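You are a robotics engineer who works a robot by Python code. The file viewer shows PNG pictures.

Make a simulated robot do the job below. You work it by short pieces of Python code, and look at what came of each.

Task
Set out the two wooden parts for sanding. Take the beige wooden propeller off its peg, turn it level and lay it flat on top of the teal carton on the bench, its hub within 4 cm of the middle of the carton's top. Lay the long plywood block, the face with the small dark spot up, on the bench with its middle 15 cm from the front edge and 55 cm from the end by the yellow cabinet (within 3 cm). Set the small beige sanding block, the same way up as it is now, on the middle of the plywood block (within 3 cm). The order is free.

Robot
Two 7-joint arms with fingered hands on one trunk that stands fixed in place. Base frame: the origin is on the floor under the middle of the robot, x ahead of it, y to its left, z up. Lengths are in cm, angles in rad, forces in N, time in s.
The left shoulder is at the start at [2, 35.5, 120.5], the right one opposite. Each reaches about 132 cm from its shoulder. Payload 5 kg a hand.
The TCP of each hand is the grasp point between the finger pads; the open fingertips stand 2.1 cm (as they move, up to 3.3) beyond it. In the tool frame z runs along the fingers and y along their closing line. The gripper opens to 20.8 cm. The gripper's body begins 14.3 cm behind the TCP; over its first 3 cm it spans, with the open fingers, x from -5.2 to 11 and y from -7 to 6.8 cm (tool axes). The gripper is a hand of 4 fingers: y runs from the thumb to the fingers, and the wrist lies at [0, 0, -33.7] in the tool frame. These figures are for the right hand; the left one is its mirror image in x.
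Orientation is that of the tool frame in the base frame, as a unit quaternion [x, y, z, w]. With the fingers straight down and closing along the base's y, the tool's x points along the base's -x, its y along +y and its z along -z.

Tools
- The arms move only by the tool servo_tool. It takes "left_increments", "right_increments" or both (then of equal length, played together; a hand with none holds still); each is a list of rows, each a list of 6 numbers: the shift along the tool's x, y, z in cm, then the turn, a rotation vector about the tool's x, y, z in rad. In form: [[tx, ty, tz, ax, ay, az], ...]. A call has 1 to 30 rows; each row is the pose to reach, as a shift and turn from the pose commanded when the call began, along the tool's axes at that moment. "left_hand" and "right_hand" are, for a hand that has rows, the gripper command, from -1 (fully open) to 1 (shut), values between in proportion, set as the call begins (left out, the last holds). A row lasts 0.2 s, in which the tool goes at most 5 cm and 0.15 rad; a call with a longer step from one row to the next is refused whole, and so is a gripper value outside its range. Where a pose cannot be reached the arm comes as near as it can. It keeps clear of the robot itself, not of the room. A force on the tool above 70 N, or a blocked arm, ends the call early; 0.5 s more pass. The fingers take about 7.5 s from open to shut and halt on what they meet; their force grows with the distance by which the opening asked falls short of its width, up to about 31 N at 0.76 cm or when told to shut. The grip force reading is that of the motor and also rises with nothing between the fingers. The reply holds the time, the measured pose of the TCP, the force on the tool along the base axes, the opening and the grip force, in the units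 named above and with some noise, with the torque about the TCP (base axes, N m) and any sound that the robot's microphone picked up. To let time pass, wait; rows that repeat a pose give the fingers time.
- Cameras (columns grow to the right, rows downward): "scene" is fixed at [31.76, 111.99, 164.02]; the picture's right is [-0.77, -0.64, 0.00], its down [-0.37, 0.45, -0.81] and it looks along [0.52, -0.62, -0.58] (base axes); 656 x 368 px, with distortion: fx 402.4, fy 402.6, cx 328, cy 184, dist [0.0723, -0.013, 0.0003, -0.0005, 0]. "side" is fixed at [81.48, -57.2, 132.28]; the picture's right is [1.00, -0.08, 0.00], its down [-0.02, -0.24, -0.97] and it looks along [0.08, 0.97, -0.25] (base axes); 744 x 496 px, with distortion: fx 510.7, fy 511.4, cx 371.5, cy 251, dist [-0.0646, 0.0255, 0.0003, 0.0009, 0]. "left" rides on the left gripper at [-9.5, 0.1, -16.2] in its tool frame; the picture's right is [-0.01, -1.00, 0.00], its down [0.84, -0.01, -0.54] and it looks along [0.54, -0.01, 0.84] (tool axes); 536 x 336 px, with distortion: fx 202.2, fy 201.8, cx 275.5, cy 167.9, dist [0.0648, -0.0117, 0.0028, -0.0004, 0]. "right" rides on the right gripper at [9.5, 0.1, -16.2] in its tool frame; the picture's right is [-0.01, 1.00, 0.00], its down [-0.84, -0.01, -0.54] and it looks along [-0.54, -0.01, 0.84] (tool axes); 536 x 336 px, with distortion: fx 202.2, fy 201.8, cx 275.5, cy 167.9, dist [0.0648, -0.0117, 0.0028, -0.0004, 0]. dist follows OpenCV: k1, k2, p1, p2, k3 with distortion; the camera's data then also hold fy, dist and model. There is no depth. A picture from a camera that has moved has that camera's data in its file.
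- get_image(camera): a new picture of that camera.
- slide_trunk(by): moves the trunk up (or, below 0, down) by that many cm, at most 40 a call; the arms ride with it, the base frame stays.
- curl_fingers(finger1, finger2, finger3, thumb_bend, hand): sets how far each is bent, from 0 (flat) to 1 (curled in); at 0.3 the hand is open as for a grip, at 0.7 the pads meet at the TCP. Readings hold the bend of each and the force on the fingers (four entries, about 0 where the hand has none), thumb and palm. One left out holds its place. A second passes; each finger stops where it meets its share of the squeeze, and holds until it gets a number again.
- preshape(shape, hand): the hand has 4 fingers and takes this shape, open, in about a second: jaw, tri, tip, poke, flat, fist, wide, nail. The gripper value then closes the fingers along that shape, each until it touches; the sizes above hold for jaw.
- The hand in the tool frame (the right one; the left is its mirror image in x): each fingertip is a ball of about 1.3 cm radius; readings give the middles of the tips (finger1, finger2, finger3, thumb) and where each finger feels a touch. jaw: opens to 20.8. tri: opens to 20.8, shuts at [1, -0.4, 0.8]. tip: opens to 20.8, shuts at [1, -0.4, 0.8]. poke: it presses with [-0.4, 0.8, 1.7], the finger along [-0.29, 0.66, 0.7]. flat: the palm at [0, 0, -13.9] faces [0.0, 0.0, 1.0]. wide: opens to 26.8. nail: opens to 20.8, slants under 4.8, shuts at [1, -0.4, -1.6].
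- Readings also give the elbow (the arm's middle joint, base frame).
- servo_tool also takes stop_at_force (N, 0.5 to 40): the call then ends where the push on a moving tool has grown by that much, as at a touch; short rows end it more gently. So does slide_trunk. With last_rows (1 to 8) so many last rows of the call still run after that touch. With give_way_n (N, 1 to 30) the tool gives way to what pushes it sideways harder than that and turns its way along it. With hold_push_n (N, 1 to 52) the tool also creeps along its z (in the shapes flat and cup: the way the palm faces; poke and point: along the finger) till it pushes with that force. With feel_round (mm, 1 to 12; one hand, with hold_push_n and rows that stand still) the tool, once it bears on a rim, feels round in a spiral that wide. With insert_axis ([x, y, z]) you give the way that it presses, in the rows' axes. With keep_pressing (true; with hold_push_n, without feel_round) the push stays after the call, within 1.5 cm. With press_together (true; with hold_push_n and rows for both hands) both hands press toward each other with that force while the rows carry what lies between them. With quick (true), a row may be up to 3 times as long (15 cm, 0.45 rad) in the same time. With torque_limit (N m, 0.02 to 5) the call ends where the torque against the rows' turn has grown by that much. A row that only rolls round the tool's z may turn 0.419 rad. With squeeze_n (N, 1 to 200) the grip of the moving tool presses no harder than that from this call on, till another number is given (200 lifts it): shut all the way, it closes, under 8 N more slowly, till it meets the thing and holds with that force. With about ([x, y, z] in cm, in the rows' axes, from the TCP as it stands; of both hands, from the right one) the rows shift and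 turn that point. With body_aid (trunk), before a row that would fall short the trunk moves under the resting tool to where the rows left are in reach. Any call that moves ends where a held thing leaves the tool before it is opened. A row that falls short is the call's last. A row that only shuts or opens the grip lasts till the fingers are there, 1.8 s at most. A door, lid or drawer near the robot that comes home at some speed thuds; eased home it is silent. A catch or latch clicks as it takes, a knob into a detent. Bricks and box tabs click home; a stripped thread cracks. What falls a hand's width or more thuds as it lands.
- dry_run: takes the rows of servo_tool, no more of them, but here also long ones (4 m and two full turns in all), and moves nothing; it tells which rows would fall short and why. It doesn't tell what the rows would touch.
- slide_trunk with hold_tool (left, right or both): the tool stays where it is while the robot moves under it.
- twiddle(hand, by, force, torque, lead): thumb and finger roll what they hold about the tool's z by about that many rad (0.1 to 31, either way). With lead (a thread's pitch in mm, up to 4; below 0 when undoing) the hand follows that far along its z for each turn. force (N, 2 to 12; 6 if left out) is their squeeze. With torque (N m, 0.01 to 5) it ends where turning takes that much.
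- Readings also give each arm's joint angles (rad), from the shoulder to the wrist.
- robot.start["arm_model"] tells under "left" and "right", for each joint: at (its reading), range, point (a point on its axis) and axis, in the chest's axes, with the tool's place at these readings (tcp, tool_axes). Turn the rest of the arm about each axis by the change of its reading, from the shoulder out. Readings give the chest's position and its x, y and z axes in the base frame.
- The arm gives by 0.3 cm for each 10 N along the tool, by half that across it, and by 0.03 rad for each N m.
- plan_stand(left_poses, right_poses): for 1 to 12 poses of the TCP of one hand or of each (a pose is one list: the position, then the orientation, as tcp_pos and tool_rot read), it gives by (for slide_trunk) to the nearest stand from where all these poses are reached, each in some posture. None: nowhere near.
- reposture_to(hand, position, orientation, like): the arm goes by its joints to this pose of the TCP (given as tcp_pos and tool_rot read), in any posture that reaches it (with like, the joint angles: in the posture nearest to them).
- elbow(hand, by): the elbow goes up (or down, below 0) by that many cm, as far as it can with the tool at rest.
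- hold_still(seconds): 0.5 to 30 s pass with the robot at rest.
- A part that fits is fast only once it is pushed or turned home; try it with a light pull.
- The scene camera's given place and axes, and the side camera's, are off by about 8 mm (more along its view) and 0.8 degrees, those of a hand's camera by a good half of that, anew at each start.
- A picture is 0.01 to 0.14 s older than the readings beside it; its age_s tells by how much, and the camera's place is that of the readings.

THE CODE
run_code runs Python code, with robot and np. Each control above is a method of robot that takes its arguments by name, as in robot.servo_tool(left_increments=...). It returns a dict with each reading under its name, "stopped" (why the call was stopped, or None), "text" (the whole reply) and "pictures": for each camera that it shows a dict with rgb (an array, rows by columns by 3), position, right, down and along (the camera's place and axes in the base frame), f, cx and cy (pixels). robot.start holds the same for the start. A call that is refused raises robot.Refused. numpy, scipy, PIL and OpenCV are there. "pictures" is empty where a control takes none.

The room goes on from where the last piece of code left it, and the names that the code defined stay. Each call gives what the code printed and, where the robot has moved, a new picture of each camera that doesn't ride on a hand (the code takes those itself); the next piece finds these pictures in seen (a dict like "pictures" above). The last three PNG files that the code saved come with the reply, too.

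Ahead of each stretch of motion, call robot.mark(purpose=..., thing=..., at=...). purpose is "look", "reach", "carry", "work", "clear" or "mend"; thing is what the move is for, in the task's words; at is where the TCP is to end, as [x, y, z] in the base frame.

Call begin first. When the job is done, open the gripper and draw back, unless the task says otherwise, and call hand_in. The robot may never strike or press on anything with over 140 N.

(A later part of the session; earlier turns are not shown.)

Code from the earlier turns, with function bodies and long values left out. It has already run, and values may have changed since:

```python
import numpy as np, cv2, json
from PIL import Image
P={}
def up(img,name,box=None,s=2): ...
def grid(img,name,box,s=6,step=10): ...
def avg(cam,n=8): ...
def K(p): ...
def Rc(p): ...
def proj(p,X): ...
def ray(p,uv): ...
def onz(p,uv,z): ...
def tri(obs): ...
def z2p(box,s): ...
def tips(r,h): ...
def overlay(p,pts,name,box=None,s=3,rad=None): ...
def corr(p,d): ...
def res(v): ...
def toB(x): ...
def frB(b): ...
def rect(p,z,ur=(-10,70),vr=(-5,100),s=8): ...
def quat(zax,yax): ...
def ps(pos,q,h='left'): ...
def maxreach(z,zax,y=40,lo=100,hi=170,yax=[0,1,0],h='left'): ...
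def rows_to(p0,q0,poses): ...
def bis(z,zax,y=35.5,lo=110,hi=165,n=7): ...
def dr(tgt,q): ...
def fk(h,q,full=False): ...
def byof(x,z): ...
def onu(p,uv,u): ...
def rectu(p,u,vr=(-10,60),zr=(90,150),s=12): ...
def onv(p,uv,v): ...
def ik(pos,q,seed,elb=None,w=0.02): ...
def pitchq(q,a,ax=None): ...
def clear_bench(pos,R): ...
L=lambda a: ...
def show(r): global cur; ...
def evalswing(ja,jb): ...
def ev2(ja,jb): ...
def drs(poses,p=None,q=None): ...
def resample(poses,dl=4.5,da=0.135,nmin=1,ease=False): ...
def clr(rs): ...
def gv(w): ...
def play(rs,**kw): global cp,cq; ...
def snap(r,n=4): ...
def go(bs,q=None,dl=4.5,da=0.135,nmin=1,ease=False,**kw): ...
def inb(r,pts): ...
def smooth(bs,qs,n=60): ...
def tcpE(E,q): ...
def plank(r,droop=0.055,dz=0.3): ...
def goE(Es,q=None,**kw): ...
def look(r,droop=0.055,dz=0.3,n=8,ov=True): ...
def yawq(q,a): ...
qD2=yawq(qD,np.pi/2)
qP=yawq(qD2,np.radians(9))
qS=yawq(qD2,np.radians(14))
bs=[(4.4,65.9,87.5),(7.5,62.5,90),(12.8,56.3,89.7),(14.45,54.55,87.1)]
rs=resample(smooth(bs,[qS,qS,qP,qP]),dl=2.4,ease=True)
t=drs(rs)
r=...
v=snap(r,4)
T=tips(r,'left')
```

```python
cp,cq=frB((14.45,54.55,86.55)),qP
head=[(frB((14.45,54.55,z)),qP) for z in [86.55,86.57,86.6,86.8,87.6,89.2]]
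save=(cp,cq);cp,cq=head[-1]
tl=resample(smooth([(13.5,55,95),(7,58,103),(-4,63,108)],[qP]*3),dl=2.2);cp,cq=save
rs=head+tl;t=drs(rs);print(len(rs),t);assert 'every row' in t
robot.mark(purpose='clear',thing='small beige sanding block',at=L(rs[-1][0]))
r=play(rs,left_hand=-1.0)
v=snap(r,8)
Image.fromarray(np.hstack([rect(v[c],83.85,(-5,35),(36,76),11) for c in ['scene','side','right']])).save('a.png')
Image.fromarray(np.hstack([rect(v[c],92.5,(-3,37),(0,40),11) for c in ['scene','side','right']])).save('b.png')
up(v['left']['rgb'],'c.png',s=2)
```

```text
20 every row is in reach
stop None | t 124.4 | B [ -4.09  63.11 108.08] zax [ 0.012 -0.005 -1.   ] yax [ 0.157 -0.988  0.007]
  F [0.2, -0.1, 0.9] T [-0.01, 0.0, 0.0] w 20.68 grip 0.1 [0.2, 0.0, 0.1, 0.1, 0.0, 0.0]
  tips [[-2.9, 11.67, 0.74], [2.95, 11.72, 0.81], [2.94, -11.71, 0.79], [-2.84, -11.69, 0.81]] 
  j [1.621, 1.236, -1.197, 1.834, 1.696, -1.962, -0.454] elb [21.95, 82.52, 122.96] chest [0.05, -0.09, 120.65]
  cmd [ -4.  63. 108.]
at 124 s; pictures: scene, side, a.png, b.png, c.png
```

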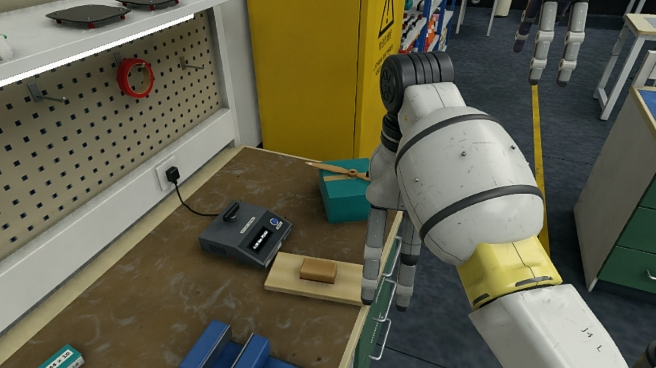

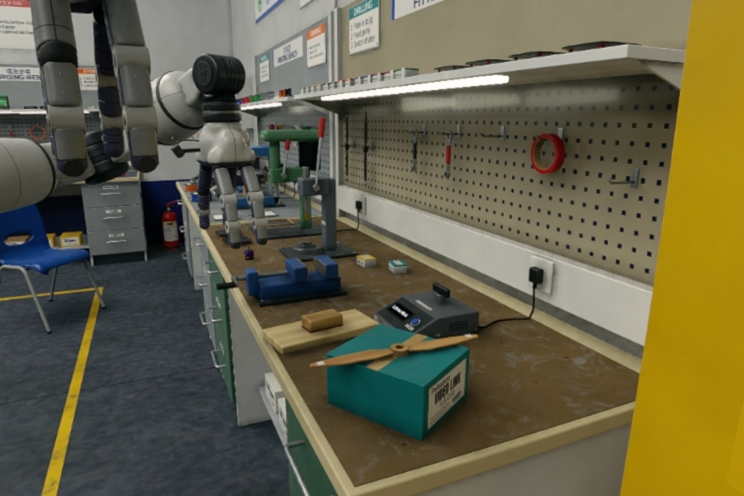

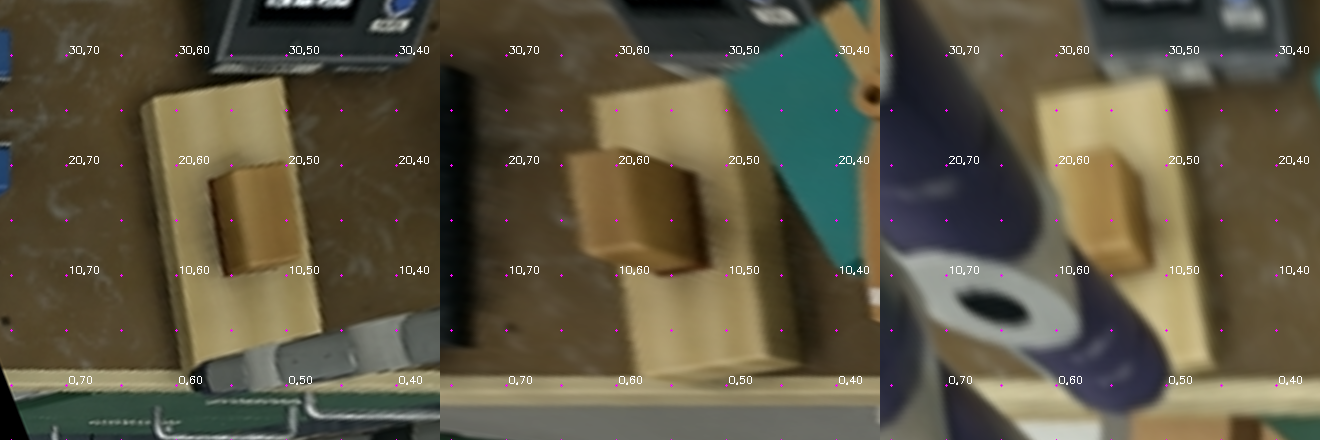

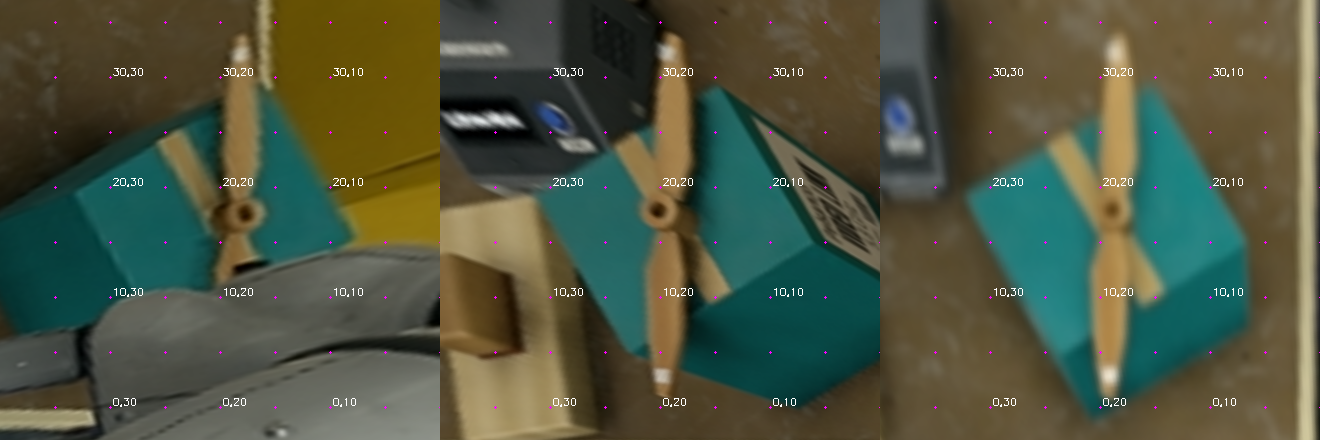

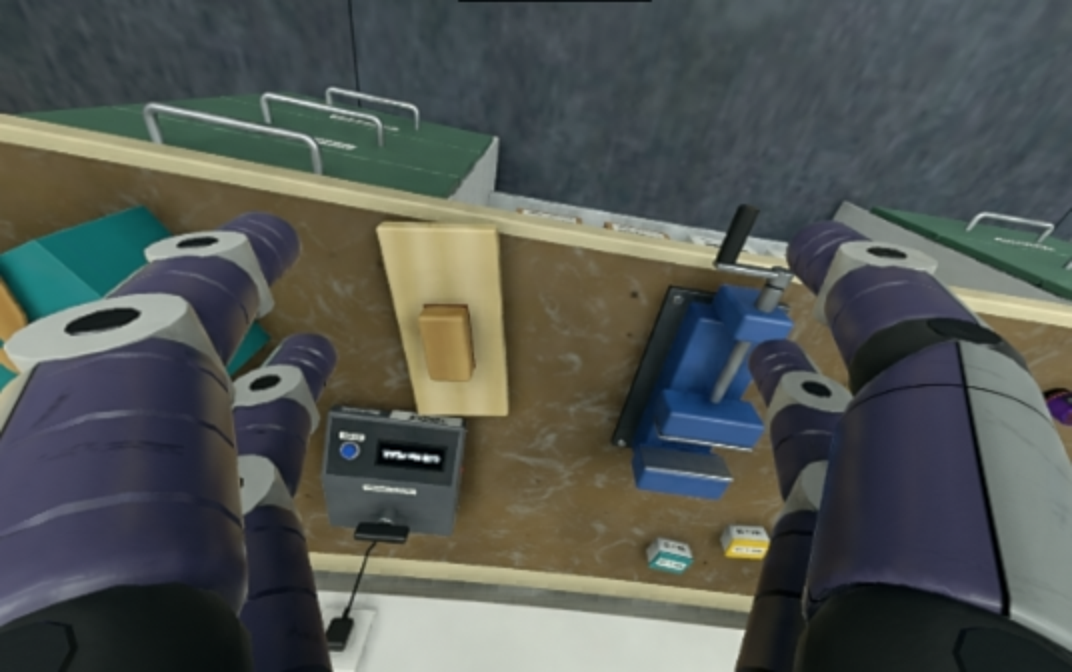

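```python
for c,n in [('side','a.png'),('scene','b.png')]:
    a=P[c]['rgb'].astype(float);b=v[c]['rgb'].astype(float);b*=np.median((a+1)/(b+1),axis=(0,1))
    Image.fromarray(np.clip(np.abs(a-b)*4,0,255).astype(np.uint8)).save(n)
```

```text
at 124 s; pictures: a.png, b.png
```

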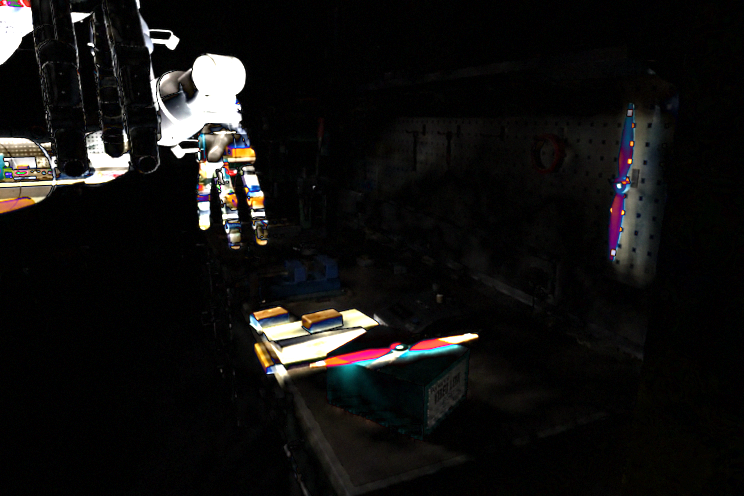

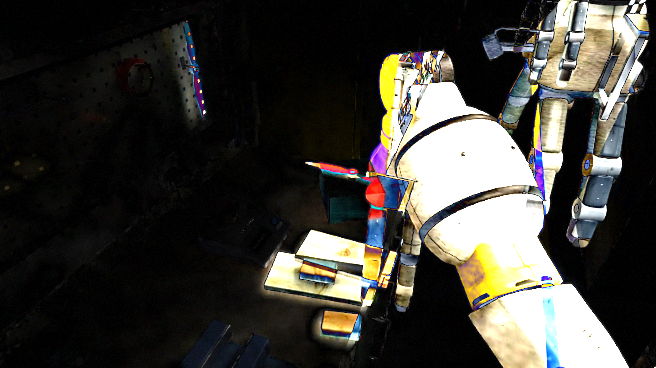

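Request:
hand_in()

```text
Handed in.
```

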